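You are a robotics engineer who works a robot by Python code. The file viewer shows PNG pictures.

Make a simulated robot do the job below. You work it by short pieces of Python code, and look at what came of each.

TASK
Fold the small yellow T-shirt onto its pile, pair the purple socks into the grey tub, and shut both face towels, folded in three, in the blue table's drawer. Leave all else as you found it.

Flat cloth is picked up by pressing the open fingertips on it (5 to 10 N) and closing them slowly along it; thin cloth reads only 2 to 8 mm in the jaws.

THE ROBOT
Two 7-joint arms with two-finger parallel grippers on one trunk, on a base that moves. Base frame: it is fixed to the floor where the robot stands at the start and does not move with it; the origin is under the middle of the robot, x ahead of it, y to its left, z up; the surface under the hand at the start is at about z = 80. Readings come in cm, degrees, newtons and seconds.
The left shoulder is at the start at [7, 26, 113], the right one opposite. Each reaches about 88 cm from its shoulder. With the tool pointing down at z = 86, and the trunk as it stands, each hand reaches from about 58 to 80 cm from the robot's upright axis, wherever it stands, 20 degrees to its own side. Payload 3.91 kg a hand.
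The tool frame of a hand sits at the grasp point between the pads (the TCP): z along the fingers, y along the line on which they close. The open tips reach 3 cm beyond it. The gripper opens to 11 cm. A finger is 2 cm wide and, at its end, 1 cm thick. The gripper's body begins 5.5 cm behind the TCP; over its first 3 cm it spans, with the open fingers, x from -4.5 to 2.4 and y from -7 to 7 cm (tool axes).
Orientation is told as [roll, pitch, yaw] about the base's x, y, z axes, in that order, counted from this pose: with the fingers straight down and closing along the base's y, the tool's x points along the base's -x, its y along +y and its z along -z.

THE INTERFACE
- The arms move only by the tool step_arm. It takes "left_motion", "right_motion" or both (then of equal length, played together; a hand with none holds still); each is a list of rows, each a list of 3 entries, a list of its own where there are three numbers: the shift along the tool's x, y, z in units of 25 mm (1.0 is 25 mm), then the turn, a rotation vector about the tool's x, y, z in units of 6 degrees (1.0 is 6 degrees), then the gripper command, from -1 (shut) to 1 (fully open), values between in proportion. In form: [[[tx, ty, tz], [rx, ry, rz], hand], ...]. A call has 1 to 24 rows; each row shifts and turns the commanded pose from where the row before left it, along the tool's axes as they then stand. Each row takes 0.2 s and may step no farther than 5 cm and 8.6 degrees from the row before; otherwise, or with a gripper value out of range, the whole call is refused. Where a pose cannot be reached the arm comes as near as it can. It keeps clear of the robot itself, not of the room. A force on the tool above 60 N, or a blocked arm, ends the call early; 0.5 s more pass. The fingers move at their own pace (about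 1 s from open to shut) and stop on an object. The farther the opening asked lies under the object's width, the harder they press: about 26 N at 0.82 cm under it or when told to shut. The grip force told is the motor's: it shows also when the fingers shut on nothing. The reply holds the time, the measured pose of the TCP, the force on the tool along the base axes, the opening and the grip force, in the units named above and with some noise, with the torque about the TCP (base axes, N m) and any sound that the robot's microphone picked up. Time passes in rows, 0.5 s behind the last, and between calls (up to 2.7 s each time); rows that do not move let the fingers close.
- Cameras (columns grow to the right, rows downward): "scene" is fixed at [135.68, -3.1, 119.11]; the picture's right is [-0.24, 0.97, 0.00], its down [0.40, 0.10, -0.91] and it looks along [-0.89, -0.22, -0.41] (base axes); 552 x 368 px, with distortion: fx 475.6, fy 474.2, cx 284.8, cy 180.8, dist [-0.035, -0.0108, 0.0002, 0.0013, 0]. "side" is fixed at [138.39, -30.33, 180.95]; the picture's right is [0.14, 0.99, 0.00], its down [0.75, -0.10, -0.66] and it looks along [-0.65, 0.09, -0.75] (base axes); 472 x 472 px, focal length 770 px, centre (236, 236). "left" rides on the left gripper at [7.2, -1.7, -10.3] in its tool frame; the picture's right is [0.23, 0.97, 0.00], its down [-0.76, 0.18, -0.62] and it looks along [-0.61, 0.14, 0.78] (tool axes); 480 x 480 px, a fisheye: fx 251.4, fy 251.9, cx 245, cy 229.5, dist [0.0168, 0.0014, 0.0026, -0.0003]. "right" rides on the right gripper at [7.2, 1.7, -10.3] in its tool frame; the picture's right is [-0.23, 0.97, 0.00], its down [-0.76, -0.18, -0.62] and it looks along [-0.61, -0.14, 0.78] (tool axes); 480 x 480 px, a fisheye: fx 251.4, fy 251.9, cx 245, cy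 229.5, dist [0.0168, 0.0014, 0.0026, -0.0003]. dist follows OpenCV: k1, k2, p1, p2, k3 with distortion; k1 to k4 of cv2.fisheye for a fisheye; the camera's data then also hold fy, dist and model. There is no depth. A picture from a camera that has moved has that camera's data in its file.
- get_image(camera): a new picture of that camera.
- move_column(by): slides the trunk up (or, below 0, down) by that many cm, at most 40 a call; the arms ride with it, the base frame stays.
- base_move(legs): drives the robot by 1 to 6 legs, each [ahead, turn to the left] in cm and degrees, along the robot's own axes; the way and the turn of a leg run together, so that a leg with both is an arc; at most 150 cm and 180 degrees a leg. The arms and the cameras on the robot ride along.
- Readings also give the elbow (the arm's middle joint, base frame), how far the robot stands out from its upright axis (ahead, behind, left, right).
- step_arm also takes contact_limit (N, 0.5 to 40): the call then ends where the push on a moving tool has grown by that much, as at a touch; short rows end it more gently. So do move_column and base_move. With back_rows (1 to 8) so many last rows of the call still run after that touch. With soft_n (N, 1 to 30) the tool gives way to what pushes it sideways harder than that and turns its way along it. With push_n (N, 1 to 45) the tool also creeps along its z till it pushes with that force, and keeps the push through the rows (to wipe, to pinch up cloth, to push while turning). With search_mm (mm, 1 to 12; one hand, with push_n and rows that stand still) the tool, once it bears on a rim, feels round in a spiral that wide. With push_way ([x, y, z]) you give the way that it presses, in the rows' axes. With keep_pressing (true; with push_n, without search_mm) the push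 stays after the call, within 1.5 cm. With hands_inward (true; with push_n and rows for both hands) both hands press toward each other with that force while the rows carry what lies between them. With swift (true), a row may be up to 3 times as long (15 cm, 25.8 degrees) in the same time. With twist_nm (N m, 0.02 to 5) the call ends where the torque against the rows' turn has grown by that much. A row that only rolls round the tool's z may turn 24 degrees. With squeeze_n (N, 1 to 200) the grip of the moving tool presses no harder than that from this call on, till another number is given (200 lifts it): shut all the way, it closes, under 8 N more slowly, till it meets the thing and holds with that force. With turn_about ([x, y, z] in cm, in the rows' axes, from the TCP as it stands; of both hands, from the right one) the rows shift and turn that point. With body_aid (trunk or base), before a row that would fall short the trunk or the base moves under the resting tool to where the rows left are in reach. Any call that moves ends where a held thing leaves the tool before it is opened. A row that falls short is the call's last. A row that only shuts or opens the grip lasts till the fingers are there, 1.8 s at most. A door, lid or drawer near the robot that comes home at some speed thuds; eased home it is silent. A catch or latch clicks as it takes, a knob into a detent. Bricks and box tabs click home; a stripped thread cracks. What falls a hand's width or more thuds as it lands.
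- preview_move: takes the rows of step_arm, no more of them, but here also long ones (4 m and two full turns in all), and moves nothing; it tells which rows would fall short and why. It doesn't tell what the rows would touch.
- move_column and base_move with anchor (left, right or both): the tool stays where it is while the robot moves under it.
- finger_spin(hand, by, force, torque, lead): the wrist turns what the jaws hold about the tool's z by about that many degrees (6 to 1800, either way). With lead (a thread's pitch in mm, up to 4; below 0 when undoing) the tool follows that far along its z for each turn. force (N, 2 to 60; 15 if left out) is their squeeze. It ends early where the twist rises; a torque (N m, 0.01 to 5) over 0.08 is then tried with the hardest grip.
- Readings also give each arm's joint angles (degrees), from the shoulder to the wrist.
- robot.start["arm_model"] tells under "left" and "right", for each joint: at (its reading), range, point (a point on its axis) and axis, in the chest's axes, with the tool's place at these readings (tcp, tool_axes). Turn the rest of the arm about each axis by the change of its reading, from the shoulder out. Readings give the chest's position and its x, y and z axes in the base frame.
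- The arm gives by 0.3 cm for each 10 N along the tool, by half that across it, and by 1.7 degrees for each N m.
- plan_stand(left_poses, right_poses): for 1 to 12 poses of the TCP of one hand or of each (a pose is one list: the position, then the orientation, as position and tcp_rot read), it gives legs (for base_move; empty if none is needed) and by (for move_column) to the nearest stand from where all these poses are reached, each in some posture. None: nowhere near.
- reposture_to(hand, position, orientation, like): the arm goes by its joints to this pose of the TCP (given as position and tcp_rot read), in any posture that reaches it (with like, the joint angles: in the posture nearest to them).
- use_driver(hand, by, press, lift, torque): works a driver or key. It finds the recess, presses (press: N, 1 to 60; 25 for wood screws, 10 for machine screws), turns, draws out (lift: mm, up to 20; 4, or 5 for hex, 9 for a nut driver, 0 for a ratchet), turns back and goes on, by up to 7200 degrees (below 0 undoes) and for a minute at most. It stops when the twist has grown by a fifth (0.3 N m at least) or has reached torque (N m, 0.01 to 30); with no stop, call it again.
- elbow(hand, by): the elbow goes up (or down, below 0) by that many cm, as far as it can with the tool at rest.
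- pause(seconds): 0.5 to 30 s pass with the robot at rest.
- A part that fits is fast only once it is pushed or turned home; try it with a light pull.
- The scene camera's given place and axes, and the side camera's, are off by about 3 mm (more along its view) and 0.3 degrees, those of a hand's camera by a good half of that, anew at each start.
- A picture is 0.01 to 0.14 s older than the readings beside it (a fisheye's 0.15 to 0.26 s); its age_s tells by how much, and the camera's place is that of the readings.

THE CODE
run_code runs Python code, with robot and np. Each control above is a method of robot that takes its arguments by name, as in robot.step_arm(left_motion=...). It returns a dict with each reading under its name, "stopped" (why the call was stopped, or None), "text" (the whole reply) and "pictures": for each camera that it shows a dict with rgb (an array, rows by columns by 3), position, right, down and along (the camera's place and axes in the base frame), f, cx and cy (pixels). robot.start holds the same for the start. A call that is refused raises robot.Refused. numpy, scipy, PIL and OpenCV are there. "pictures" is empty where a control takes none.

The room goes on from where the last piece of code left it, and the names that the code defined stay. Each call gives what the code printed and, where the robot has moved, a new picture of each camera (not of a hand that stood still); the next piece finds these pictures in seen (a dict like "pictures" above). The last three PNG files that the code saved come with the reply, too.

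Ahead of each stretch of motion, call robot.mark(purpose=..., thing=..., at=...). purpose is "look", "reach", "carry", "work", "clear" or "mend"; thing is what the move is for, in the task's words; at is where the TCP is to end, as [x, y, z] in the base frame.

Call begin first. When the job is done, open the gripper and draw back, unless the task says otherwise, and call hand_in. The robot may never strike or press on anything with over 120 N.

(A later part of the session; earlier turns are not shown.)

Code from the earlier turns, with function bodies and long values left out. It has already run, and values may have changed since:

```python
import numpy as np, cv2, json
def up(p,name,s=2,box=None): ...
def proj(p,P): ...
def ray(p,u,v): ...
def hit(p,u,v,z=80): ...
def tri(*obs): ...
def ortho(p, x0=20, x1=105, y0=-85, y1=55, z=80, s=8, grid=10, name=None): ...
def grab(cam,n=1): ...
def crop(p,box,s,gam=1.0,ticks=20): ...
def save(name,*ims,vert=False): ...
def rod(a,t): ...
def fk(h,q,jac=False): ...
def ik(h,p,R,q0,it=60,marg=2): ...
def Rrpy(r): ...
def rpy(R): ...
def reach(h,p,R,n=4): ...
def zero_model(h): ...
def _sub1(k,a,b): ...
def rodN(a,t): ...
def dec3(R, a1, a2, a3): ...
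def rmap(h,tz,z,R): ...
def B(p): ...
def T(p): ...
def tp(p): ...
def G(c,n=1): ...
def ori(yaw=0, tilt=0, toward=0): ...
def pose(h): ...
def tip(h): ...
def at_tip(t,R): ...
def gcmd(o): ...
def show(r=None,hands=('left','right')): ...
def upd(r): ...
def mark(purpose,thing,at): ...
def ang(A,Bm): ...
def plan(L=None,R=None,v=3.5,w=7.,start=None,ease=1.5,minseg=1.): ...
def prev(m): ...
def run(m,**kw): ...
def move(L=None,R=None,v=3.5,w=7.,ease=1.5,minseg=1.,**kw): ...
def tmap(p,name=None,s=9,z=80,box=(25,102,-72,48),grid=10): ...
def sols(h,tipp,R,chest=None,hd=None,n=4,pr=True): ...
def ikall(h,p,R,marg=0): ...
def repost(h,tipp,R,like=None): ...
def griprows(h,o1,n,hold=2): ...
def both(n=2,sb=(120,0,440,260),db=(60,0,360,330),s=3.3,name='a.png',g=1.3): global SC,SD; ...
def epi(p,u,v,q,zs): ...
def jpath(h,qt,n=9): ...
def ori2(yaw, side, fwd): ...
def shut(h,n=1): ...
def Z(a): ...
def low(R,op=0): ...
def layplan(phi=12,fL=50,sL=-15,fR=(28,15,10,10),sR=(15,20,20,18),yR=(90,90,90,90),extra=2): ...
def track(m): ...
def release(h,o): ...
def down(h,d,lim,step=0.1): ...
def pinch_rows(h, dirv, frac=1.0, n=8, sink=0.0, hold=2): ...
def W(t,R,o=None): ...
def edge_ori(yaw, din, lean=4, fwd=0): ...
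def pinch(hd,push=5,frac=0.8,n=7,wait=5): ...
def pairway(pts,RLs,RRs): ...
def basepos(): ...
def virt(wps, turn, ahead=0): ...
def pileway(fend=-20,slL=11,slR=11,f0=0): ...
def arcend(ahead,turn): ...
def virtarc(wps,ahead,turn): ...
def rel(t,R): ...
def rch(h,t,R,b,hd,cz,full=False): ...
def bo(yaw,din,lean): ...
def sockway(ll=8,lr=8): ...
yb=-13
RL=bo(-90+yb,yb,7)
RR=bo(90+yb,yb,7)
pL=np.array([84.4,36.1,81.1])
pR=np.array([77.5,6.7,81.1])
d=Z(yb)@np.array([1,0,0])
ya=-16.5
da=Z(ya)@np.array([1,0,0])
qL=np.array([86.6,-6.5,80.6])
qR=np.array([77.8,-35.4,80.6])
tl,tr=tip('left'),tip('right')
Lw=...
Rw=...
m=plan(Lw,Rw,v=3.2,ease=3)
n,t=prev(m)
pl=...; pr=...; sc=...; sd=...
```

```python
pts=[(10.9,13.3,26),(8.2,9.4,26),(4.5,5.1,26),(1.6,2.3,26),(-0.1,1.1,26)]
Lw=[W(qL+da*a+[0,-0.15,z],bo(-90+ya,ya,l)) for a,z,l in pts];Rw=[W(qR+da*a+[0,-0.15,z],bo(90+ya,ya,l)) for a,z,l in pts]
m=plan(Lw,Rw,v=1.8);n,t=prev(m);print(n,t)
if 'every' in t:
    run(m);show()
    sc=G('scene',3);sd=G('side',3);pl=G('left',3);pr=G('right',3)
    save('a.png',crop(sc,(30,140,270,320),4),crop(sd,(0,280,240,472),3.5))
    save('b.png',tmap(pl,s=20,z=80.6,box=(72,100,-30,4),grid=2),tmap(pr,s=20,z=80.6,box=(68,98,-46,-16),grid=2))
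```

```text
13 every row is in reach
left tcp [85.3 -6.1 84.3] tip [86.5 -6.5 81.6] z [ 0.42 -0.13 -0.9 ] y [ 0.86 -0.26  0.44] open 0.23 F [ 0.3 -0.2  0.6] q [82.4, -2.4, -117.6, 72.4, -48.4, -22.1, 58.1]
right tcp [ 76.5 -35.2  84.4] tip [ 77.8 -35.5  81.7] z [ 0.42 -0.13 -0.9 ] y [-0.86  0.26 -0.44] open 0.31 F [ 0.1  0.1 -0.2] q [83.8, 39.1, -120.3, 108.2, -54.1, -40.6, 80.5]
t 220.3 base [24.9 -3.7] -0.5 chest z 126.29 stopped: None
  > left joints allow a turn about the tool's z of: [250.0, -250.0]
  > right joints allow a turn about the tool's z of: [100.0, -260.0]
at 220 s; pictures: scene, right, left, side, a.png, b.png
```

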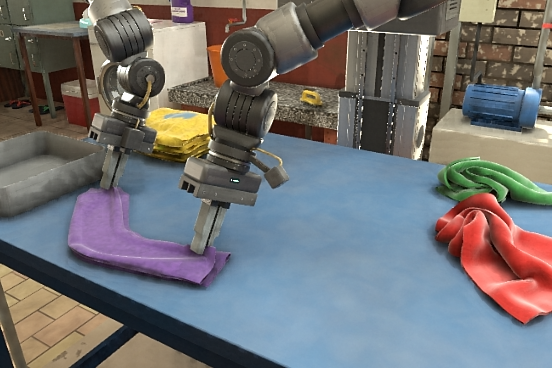

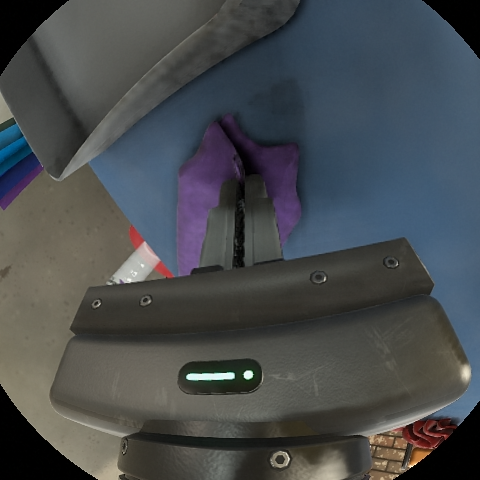

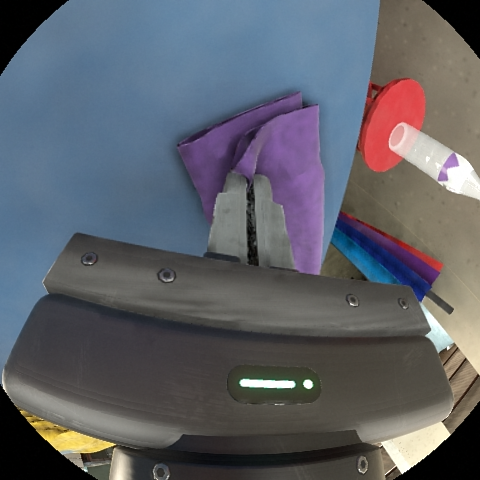

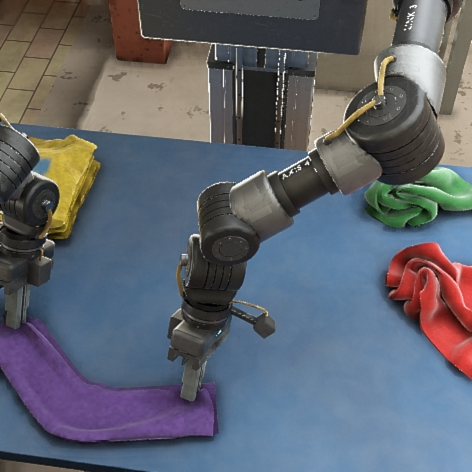

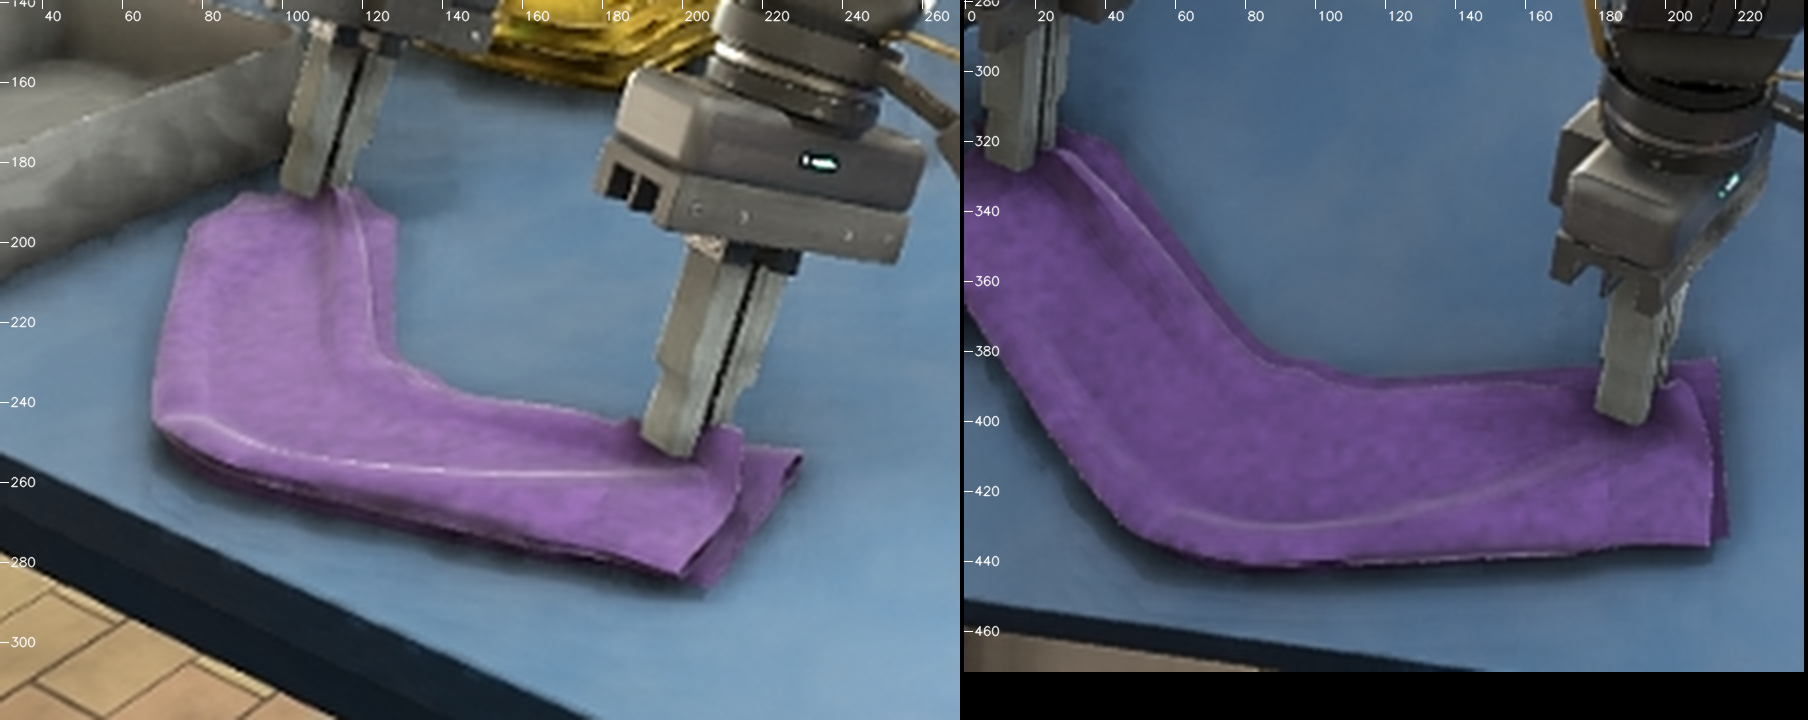

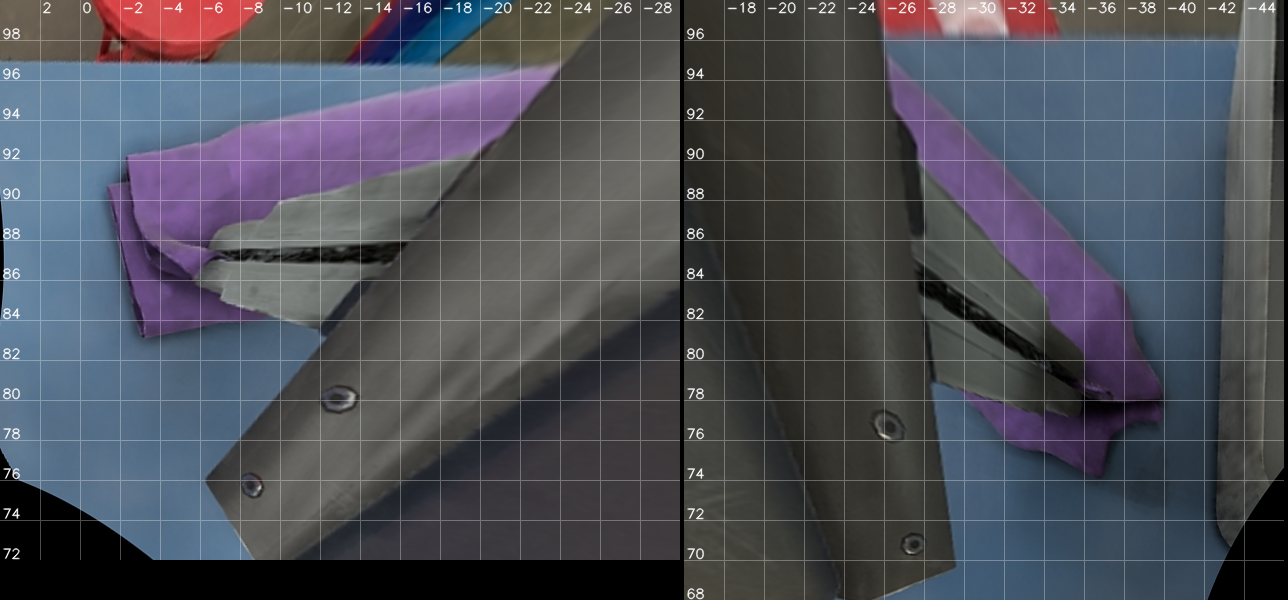

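```python
tl,tr=tip('left'),tip('right');RL=bo(-90+ya,ya,26);RR=bo(90+ya,ya,26)
def rel(t,R):
    return [W(t-da*0.3+[0,0,0.1],R,0.6),W(t-da*0.9+[0,0,0.4],R,2.0),W(t-da*1.5+[0,0,0.6],R,3.0),W(t-da*3.2+[0,0,1.3],R,3.2),W(t-da*4.5+[0,0,5],R,3.2)]
pM=np.array([90.7,-20.6,81.9]);RM=ori(164,10,-16)
Lw=rel(tl,RL)+[W([78,8,95],ori(-100,16,0),4),W([68,30,102],ori(-95,5,0),4)]
Rw=rel(tr,RR)+[W([81,-28,90],ori(119,17,-16),5),W(pM+[-0.5,0,3.5],RM,5.6)]
m=plan(Lw,Rw,v=3.2,minseg=1.3);n,t=prev(m);print(n,t)
if 'every' in t:
    mark('clear','purple socks',Rw[4][0])
    k=9
    run({key:r[:k] for key,r in m.items()}) if False else None
    run(plan(Lw[:5],Rw[:5],v=2.4,minseg=1.3,ease=0.6))
    mark('reach','purple socks',at_tip(pM,RM))
    run(plan(Lw[5:],Rw[5:],v=3.8,ease=1.0));show()
    sc=G('scene',3);sd=G('side',3);pl=G('left',3);pr=G('right',3)
    save('a.png',crop(sc,(30,140,270,320),4),crop(sd,(0,280,240,472),3.5))
    save('b.png',tmap(pr,s=20,z=80.9,box=(70,100,-44,2),grid=2))
```

```text
23 every row is in reach
left tcp [ 67.8  29.9 105.1] tip [ 68.   29.9 102.1] z [ 0.08 -0.   -1.  ] y [ 0.99 -0.09  0.08] open 3.95 F [-0.2 -0.3  0.2] q [120.2, 52.6, -120.7, 129.8, -72.5, 5.3, 69.5]
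right tcp [ 89.7 -20.4  88.3] tip [ 90.2 -20.6  85.4] z [ 0.17 -0.05 -0.98] y [-0.28 -0.96  0.01] open 5.64 F [-0.2 -0.4 -0.1] q [91.9, 6.9, -126.3, 64.4, -55.5, 6.7, -12.5]
t 226.1 base [24.9 -3.7] -0.5 chest z 126.14 stopped: None
  > left joints allow a turn about the tool's z of: [240.0, -100.0]
  > right joints allow a turn about the tool's z of: [210.0, -170.0]
at 226 s; pictures: scene, right, left, side, a.png, b.png
```

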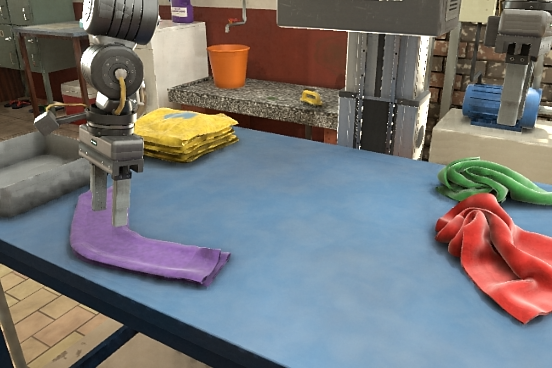

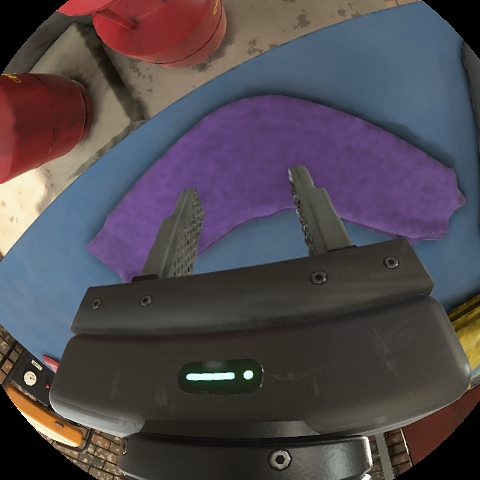

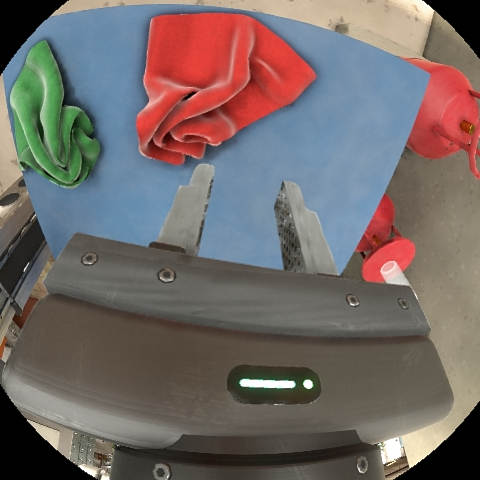

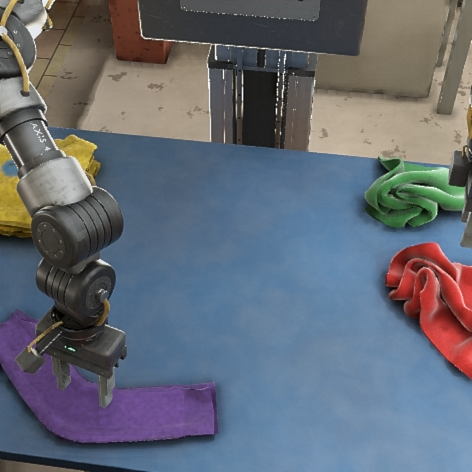

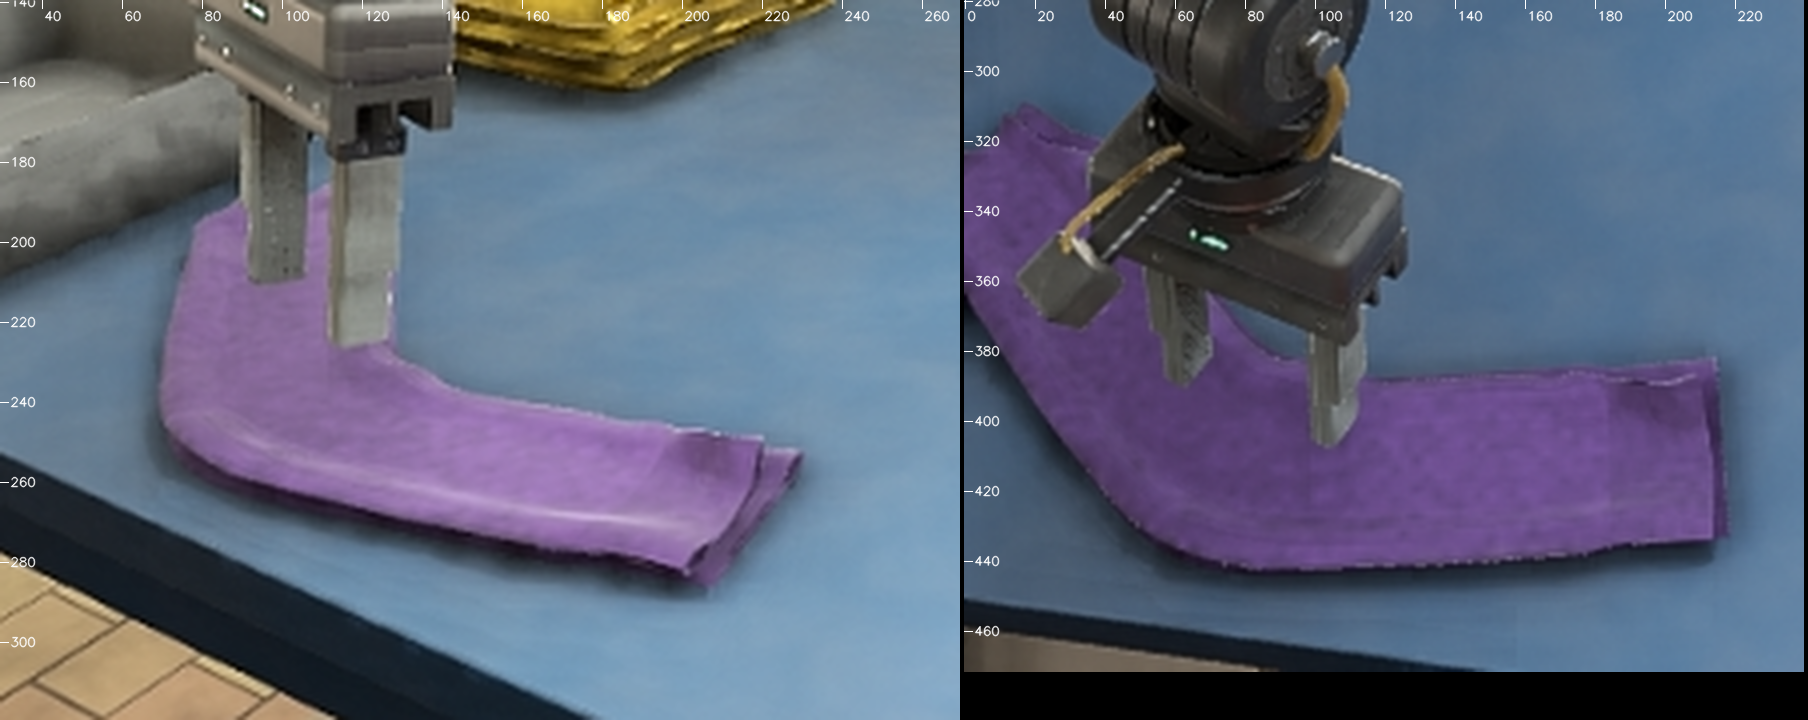

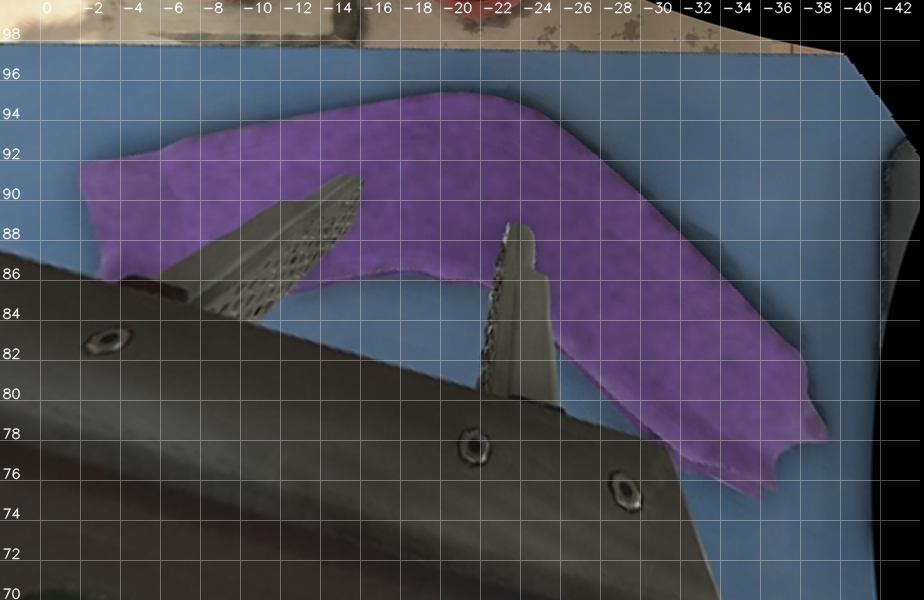

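```python
RM=ori(164,4,-16);pM=np.array([90.3,-21.4,82.2])
move(R=[W(pM,RM,5.6)],v=2)
pinch({'right':np.array([0,0,0])},push=7,frac=0,n=9)
pr=G('right',2);sc=G('scene',3)
save('c.png',crop(pr,(60,40,420,320),2.6),crop(sc,(30,140,270,320),4))
```

```text
right tcp [ 90.3 -21.3  83.4] tip [ 90.5 -21.4  80.4] z [ 0.07 -0.02 -1.  ] y [-0.27 -0.96  0.  ] open 0.81 F [-0.9 -1.2  6.6] q [84.3, 3.0, -127.7, 46.8, -55.2, 16.7, -22.5]
t 238.3 base [24.9 -3.7] -0.5 chest z 126.14 stopped: None
  > left_mean force: [-0.29, -0.3, 0.33]
  > right_mean force: [-0.59, -0.48, 5.59]
  > right joints allow a turn about the tool's z of: [360.0, -160.0]
at 238 s; pictures: scene, right, side, c.png
```

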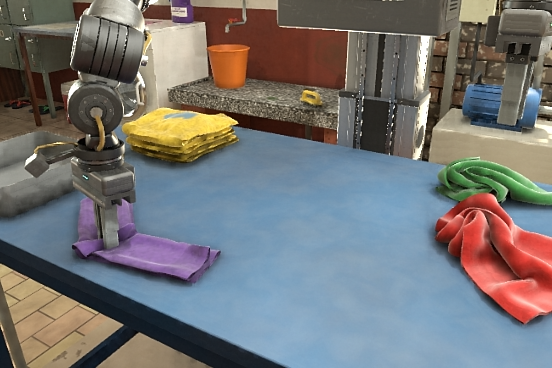

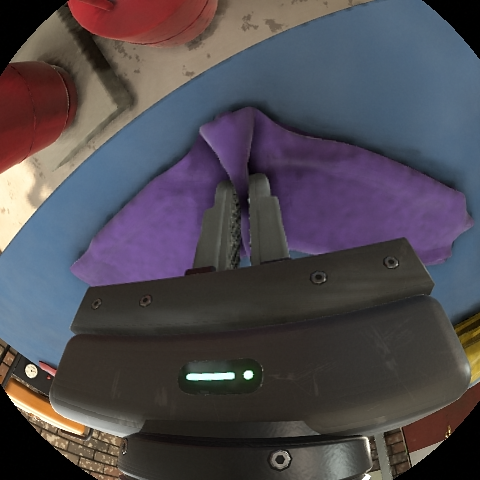

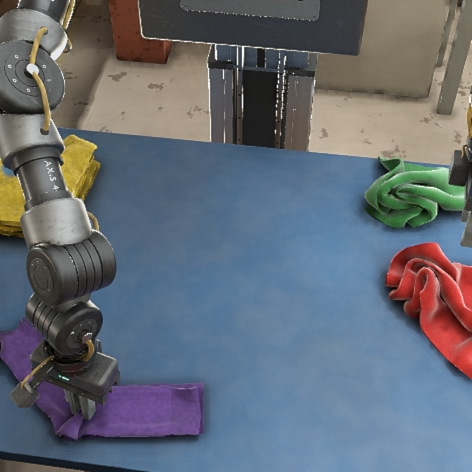

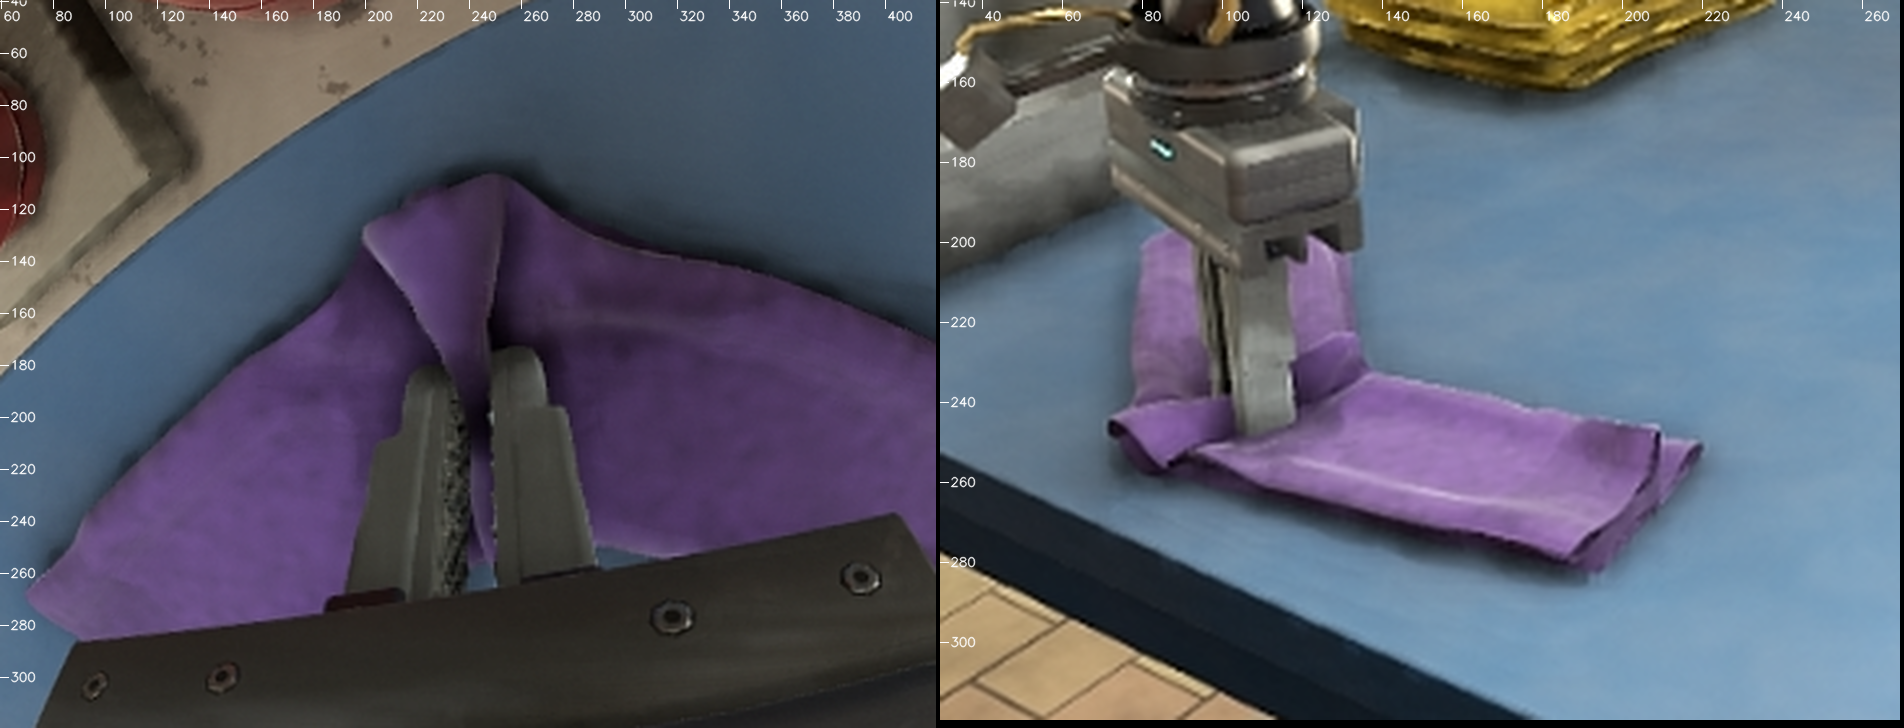

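```python
t0=tip('right')
Rw=[W(t0+[-0.5,0,8],ori(164,4,-16)),W(t0+[-1.5,-2,20],ori(160,6,-16)),W([88,-33,108.5],ori(148,8,-5)),W([88.3,-47.7,108.5],ori(135,10,10))]
m=plan(None,Rw,v=3.0,ease=3);n,t=prev(m);print(n,t)
if 'every' in t:
    mark('carry','purple socks',[77,-59,86])
    run(m);show(hands=['right'])
    sc=G('scene',3);sd=G('side',3);pr=G('right',3)
    save('a.png',crop(sc,(0,0,200,240),4),crop(pr,(60,0,420,320),2.6))
```

```text
19 every row is in reach
right tcp [ 87.7 -47.9 110.9] tip [ 88.2 -47.9 108. ] z [ 0.17  0.03 -0.98] y [-0.7  -0.7  -0.14] open 0.73 F [ 0.1  0.1 -0.4] q [117.2, 39.9, -125.0, 71.3, -70.6, 21.8, -14.1]
t 242.5 base [24.9 -3.7] -0.5 chest z 126.17 stopped: None
  > right joints allow a turn about the tool's z of: [190.0, -160.0]
at 243 s; pictures: scene, right, side, a.png
```

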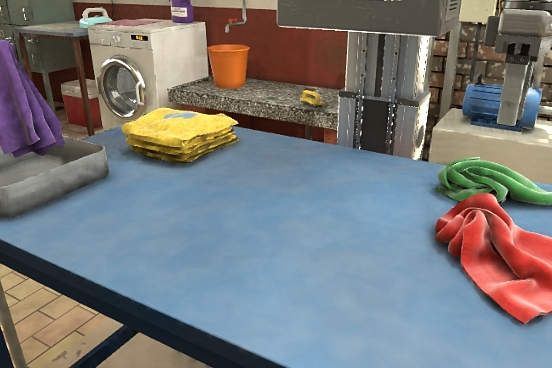

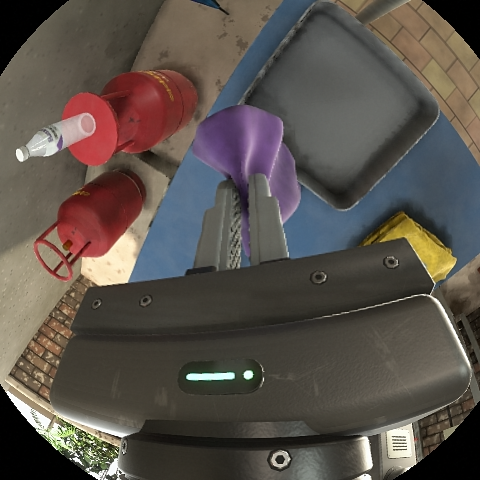

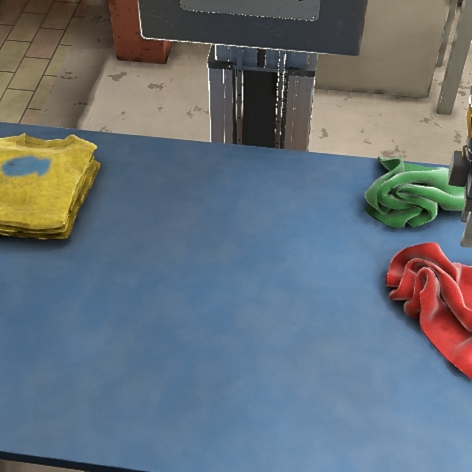

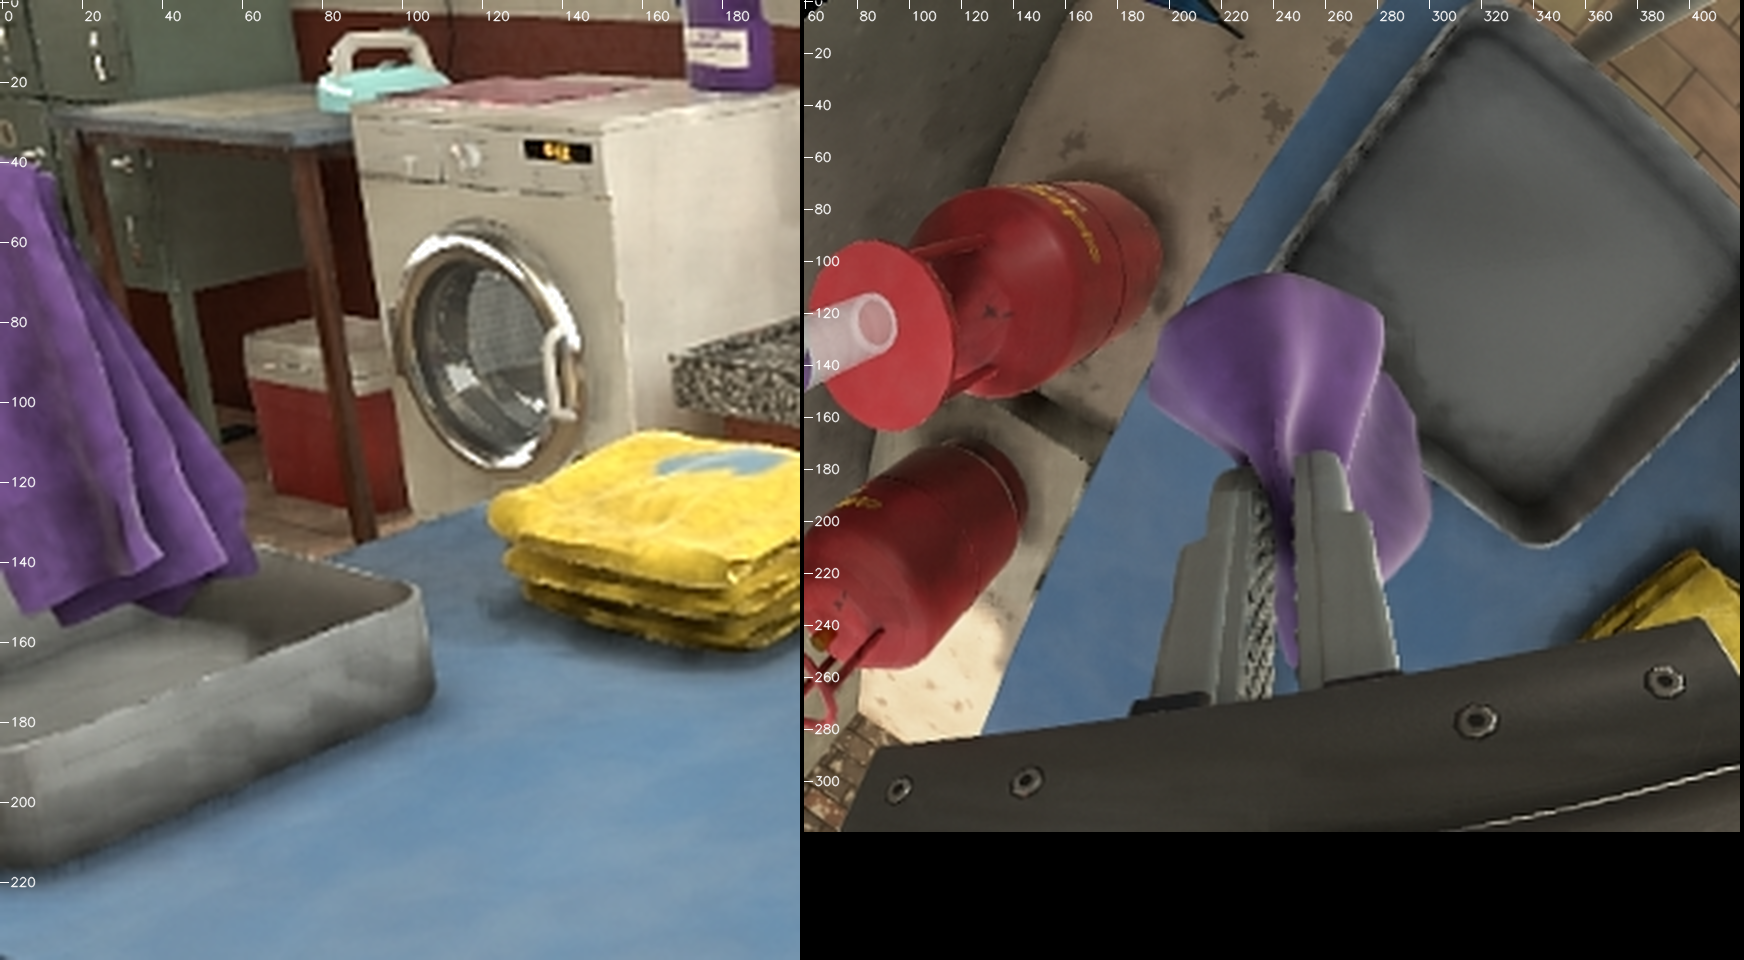

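```python
def hitpl(p,u,v,p0,nrm):
    d=ray(p,u,v);t=((np.array(p0)-p['position'])@nrm)/(d@nrm);return p['position']+t*d
t0=tip('right');nr=np.array([.707,.707,0]);lat=np.array([-.707,.707,0])
for nm,uv in dict(c1=(7,152),c2=(39,138),c3=(14,156),c4=(56,138),t1=(44,153),t2=(63,143),t3=(60,122),top=(12,43)).items():
    print(nm,[(hitpl(sc,*uv,t0+nr*o,nr).round(1).tolist(),round(float((hitpl(sc,*uv,t0+nr*o,nr)-t0)@lat),1)) for o in(2,0,-2)])
for uv in((296,160),(300,195),(285,222)):print(uv,[hit(pr,*uv,z).round(1) for z in(90,94,98)])
save('b.png',tmap(pr,s=18,z=85.7,box=(62,102,-72,-30),grid=5))
```

```text
c1 [([88.9, -45.7, 90.5], 1.0), ([87.9, -47.5, 89.9], 0.4), ([86.9, -49.4, 89.2], -0.2)]
c2 [([84.9, -41.8, 92.5], 6.6), ([83.8, -43.5, 91.9], 6.1), ([82.7, -45.2, 91.3], 5.7)]
c3 [([88.2, -45.0, 89.7], 2.0), ([87.2, -46.9, 89.0], 1.4), ([86.2, -48.7, 88.3], 0.8)]
c4 [([83.0, -39.8, 92.3], 9.3), ([81.9, -41.5, 91.6], 8.9), ([80.7, -43.2, 91.0], 8.5)]
t1 [([84.7, -41.6, 89.7], 6.9), ([83.6, -43.3, 89.0], 6.4), ([82.5, -45.0, 88.3], 6.0)]
t2 [([82.3, -39.1, 91.2], 10.3), ([81.2, -40.8, 90.6], 9.9), ([80.0, -42.5, 89.9], 9.6)]
t3 [([82.2, -39.0, 95.1], 10.5), ([81.0, -40.7, 94.5], 10.1), ([79.9, -42.4, 93.9], 9.8)]
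top [([85.6, -42.5, 108.7], 5.6), ([84.6, -44.2, 108.4], 5.1), ([83.5, -46.0, 108.2], 4.6)]
(296, 160) [array([ 82.9, -46.4,  90. ]), array([ 83.8, -47.5,  94. ]), array([ 84.7, -48.5,  98. ])]
(300, 195) [array([ 79.4, -42.7,  90. ]), array([ 80.7, -44.2,  94. ]), array([ 82. , -45.7,  98. ])]
(285, 222) [array([ 78.4, -37.8,  90. ]), array([ 79.8, -39.9,  94. ]), array([ 81.3, -42.1,  98. ])]
at 243 s; pictures: b.png
```

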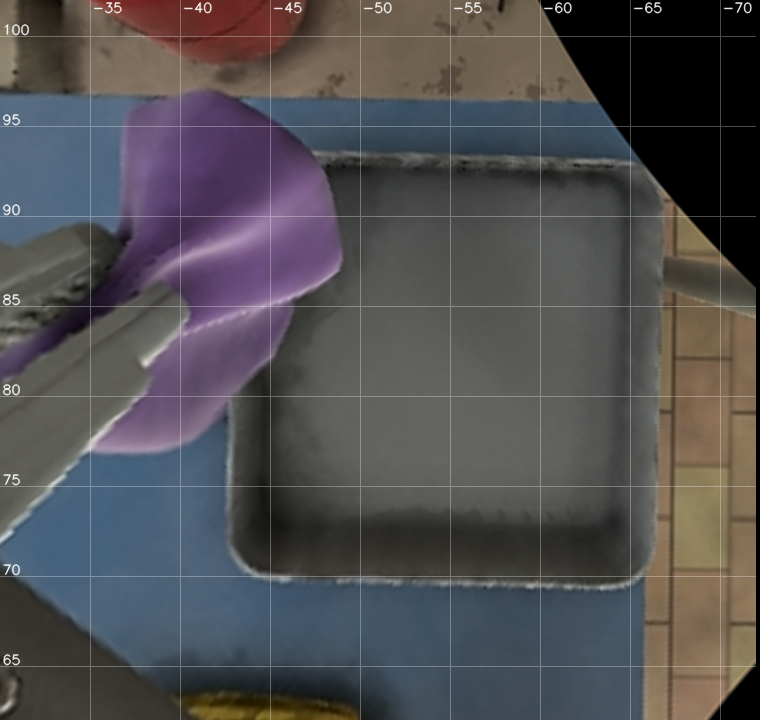

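```python
pts=[([89.4,-52.8,107.3],124,10),([89.9,-53.6,104.5],120,10),([90.2,-53.2,101],120,11),([88,-54.2,97.3],120,12),([82.5,-57.2,90.8],120,14),([77.8,-59.6,85.6],120,16),([75.9,-60.5,83.5],120,16)]
Rw=[W(p,ori(y,l,30)) for p,y,l in pts]
m=plan(None,Rw,v=2.0,ease=2);n,t=prev(m);print(n,t)
if 'every' in t:
    run(m);show(hands=['right'])
    sc=G('scene',3);pr=G('right',3)
    save('a.png',crop(sc,(0,60,160,240),5),crop(pr,(0,0,480,320),2.2))
```

```text
20 every row is in reach
right tcp [ 75.2 -61.   86.4] tip [ 75.9 -60.6  83.5] z [ 0.24  0.14 -0.96] y [-0.83 -0.48 -0.28] open 0.73 F [-0.1 -0.  -0.4] q [89.2, 66.7, -122.3, 79.5, -41.7, 9.5, -14.3]
t 249.4 base [24.9 -3.7] -0.5 chest z 126.14 stopped: None
  > right joints allow a turn about the tool's z of: [200.0, -160.0]
at 249 s; pictures: scene, right, side, a.png
```

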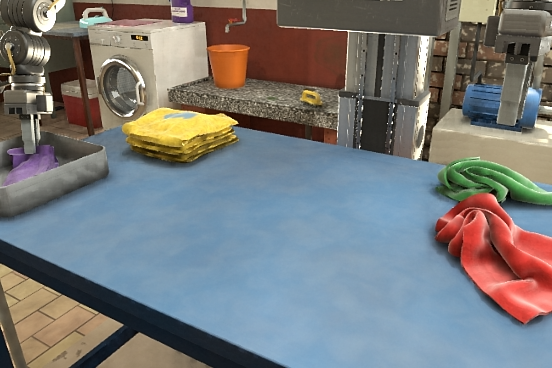

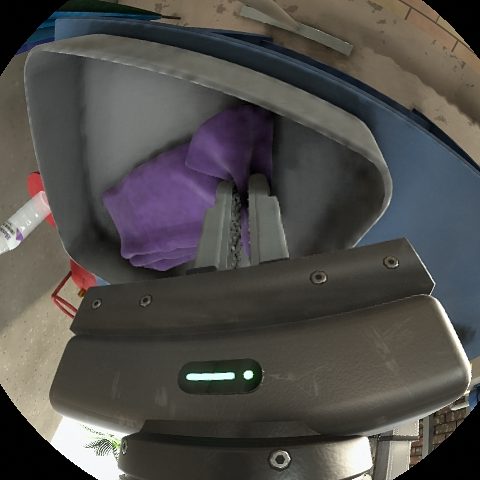

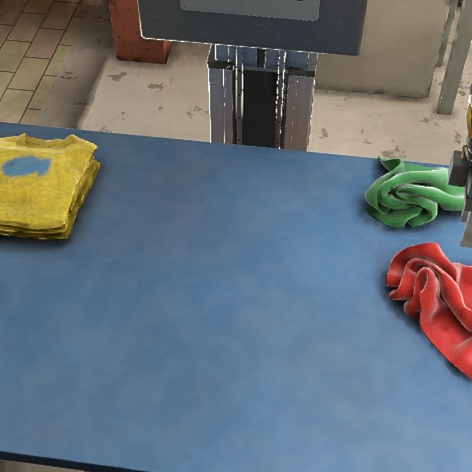

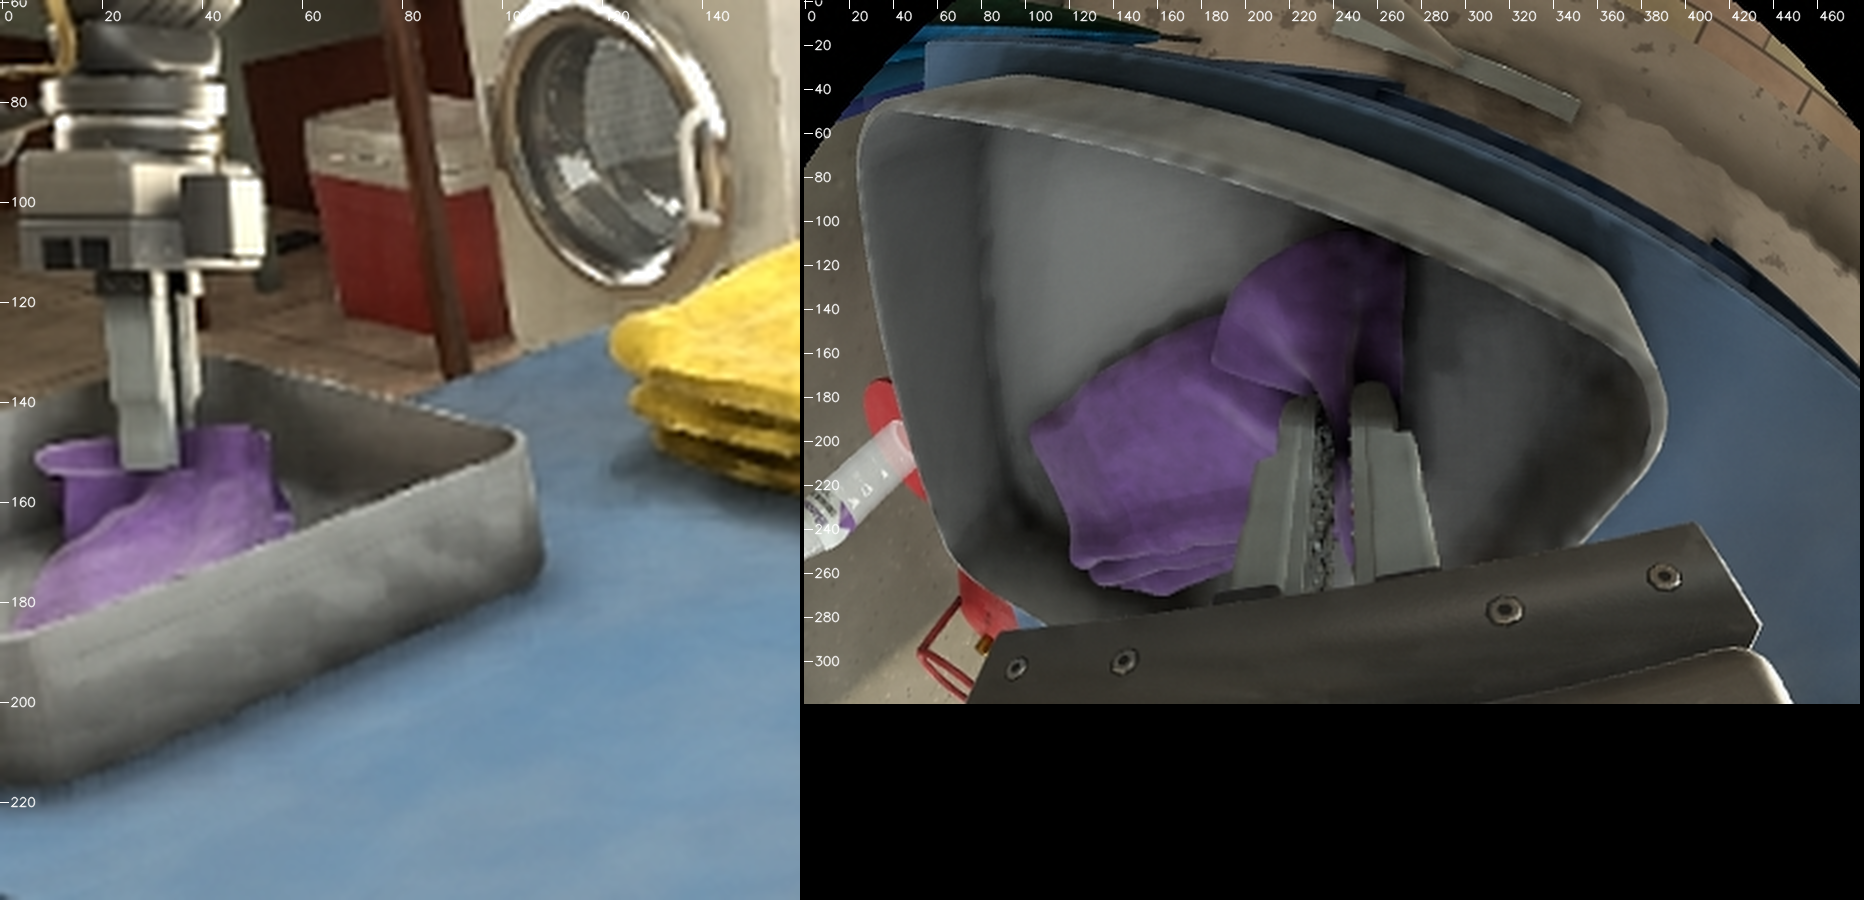

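```python
t0=tip('right');nr=Z(30)@np.array([1,0,0]);RR=ori(120,16,30)
Rw=[W(t0-nr*0.3,RR,0.9),W(t0-nr*0.8+[0,0,0.1],RR,2.2),W(t0-nr*1.3+[0,0,0.4],RR,3.0),W(t0-nr*2.6+[0,0,2.2],RR,3.0),W(t0-nr*3+[0,0,7],RR,3.2),W([72,-54,99],ori(100,8,20),4)]
m=plan(None,Rw,v=2.6,minseg=1.3);n,t=prev(m);print(n,t)
if 'every' in t:
    mark('clear','purple socks',Rw[-1][0])
    run(m);show()
    sc=G('scene',4);pr=G('right',3);sd=G('side',4);pl=G('left',4)
    save('a.png',crop(sc,(0,100,160,240),5),tmap(pr,s=22,z=81.5,box=(64,98,-70,-36),grid=5))
    save('b.png',tmap(pl,s=22,z=81,box=(26,84,10,48),grid=5),tmap(sd,s=22,z=81,box=(26,84,10,48),grid=5))
```

```text
14 every row is in reach
left tcp [ 67.8  29.9 105. ] tip [ 68.   29.9 102.1] z [ 0.08 -0.   -1.  ] y [ 0.99 -0.09  0.08] open 3.95 F [-0.2 -0.1  0.4] q [120.1, 52.5, -120.7, 129.8, -72.6, 5.3, 69.6]
right tcp [ 71.6 -54.2 102. ] tip [ 72.  -54.   99.1] z [ 0.13  0.05 -0.99] y [-0.98 -0.17 -0.14] open 3.82 F [-0.2 -0.3 -0.1] q [111.4, 69.2, -115.1, 103.6, -75.4, 4.4, 23.0]
t 252.9 base [24.9 -3.7] -0.5 chest z 126.15 stopped: None
  > right joints allow a turn about the tool's z of: [150.0, -200.0]
at 253 s; pictures: scene, right, side, a.png, b.png
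```

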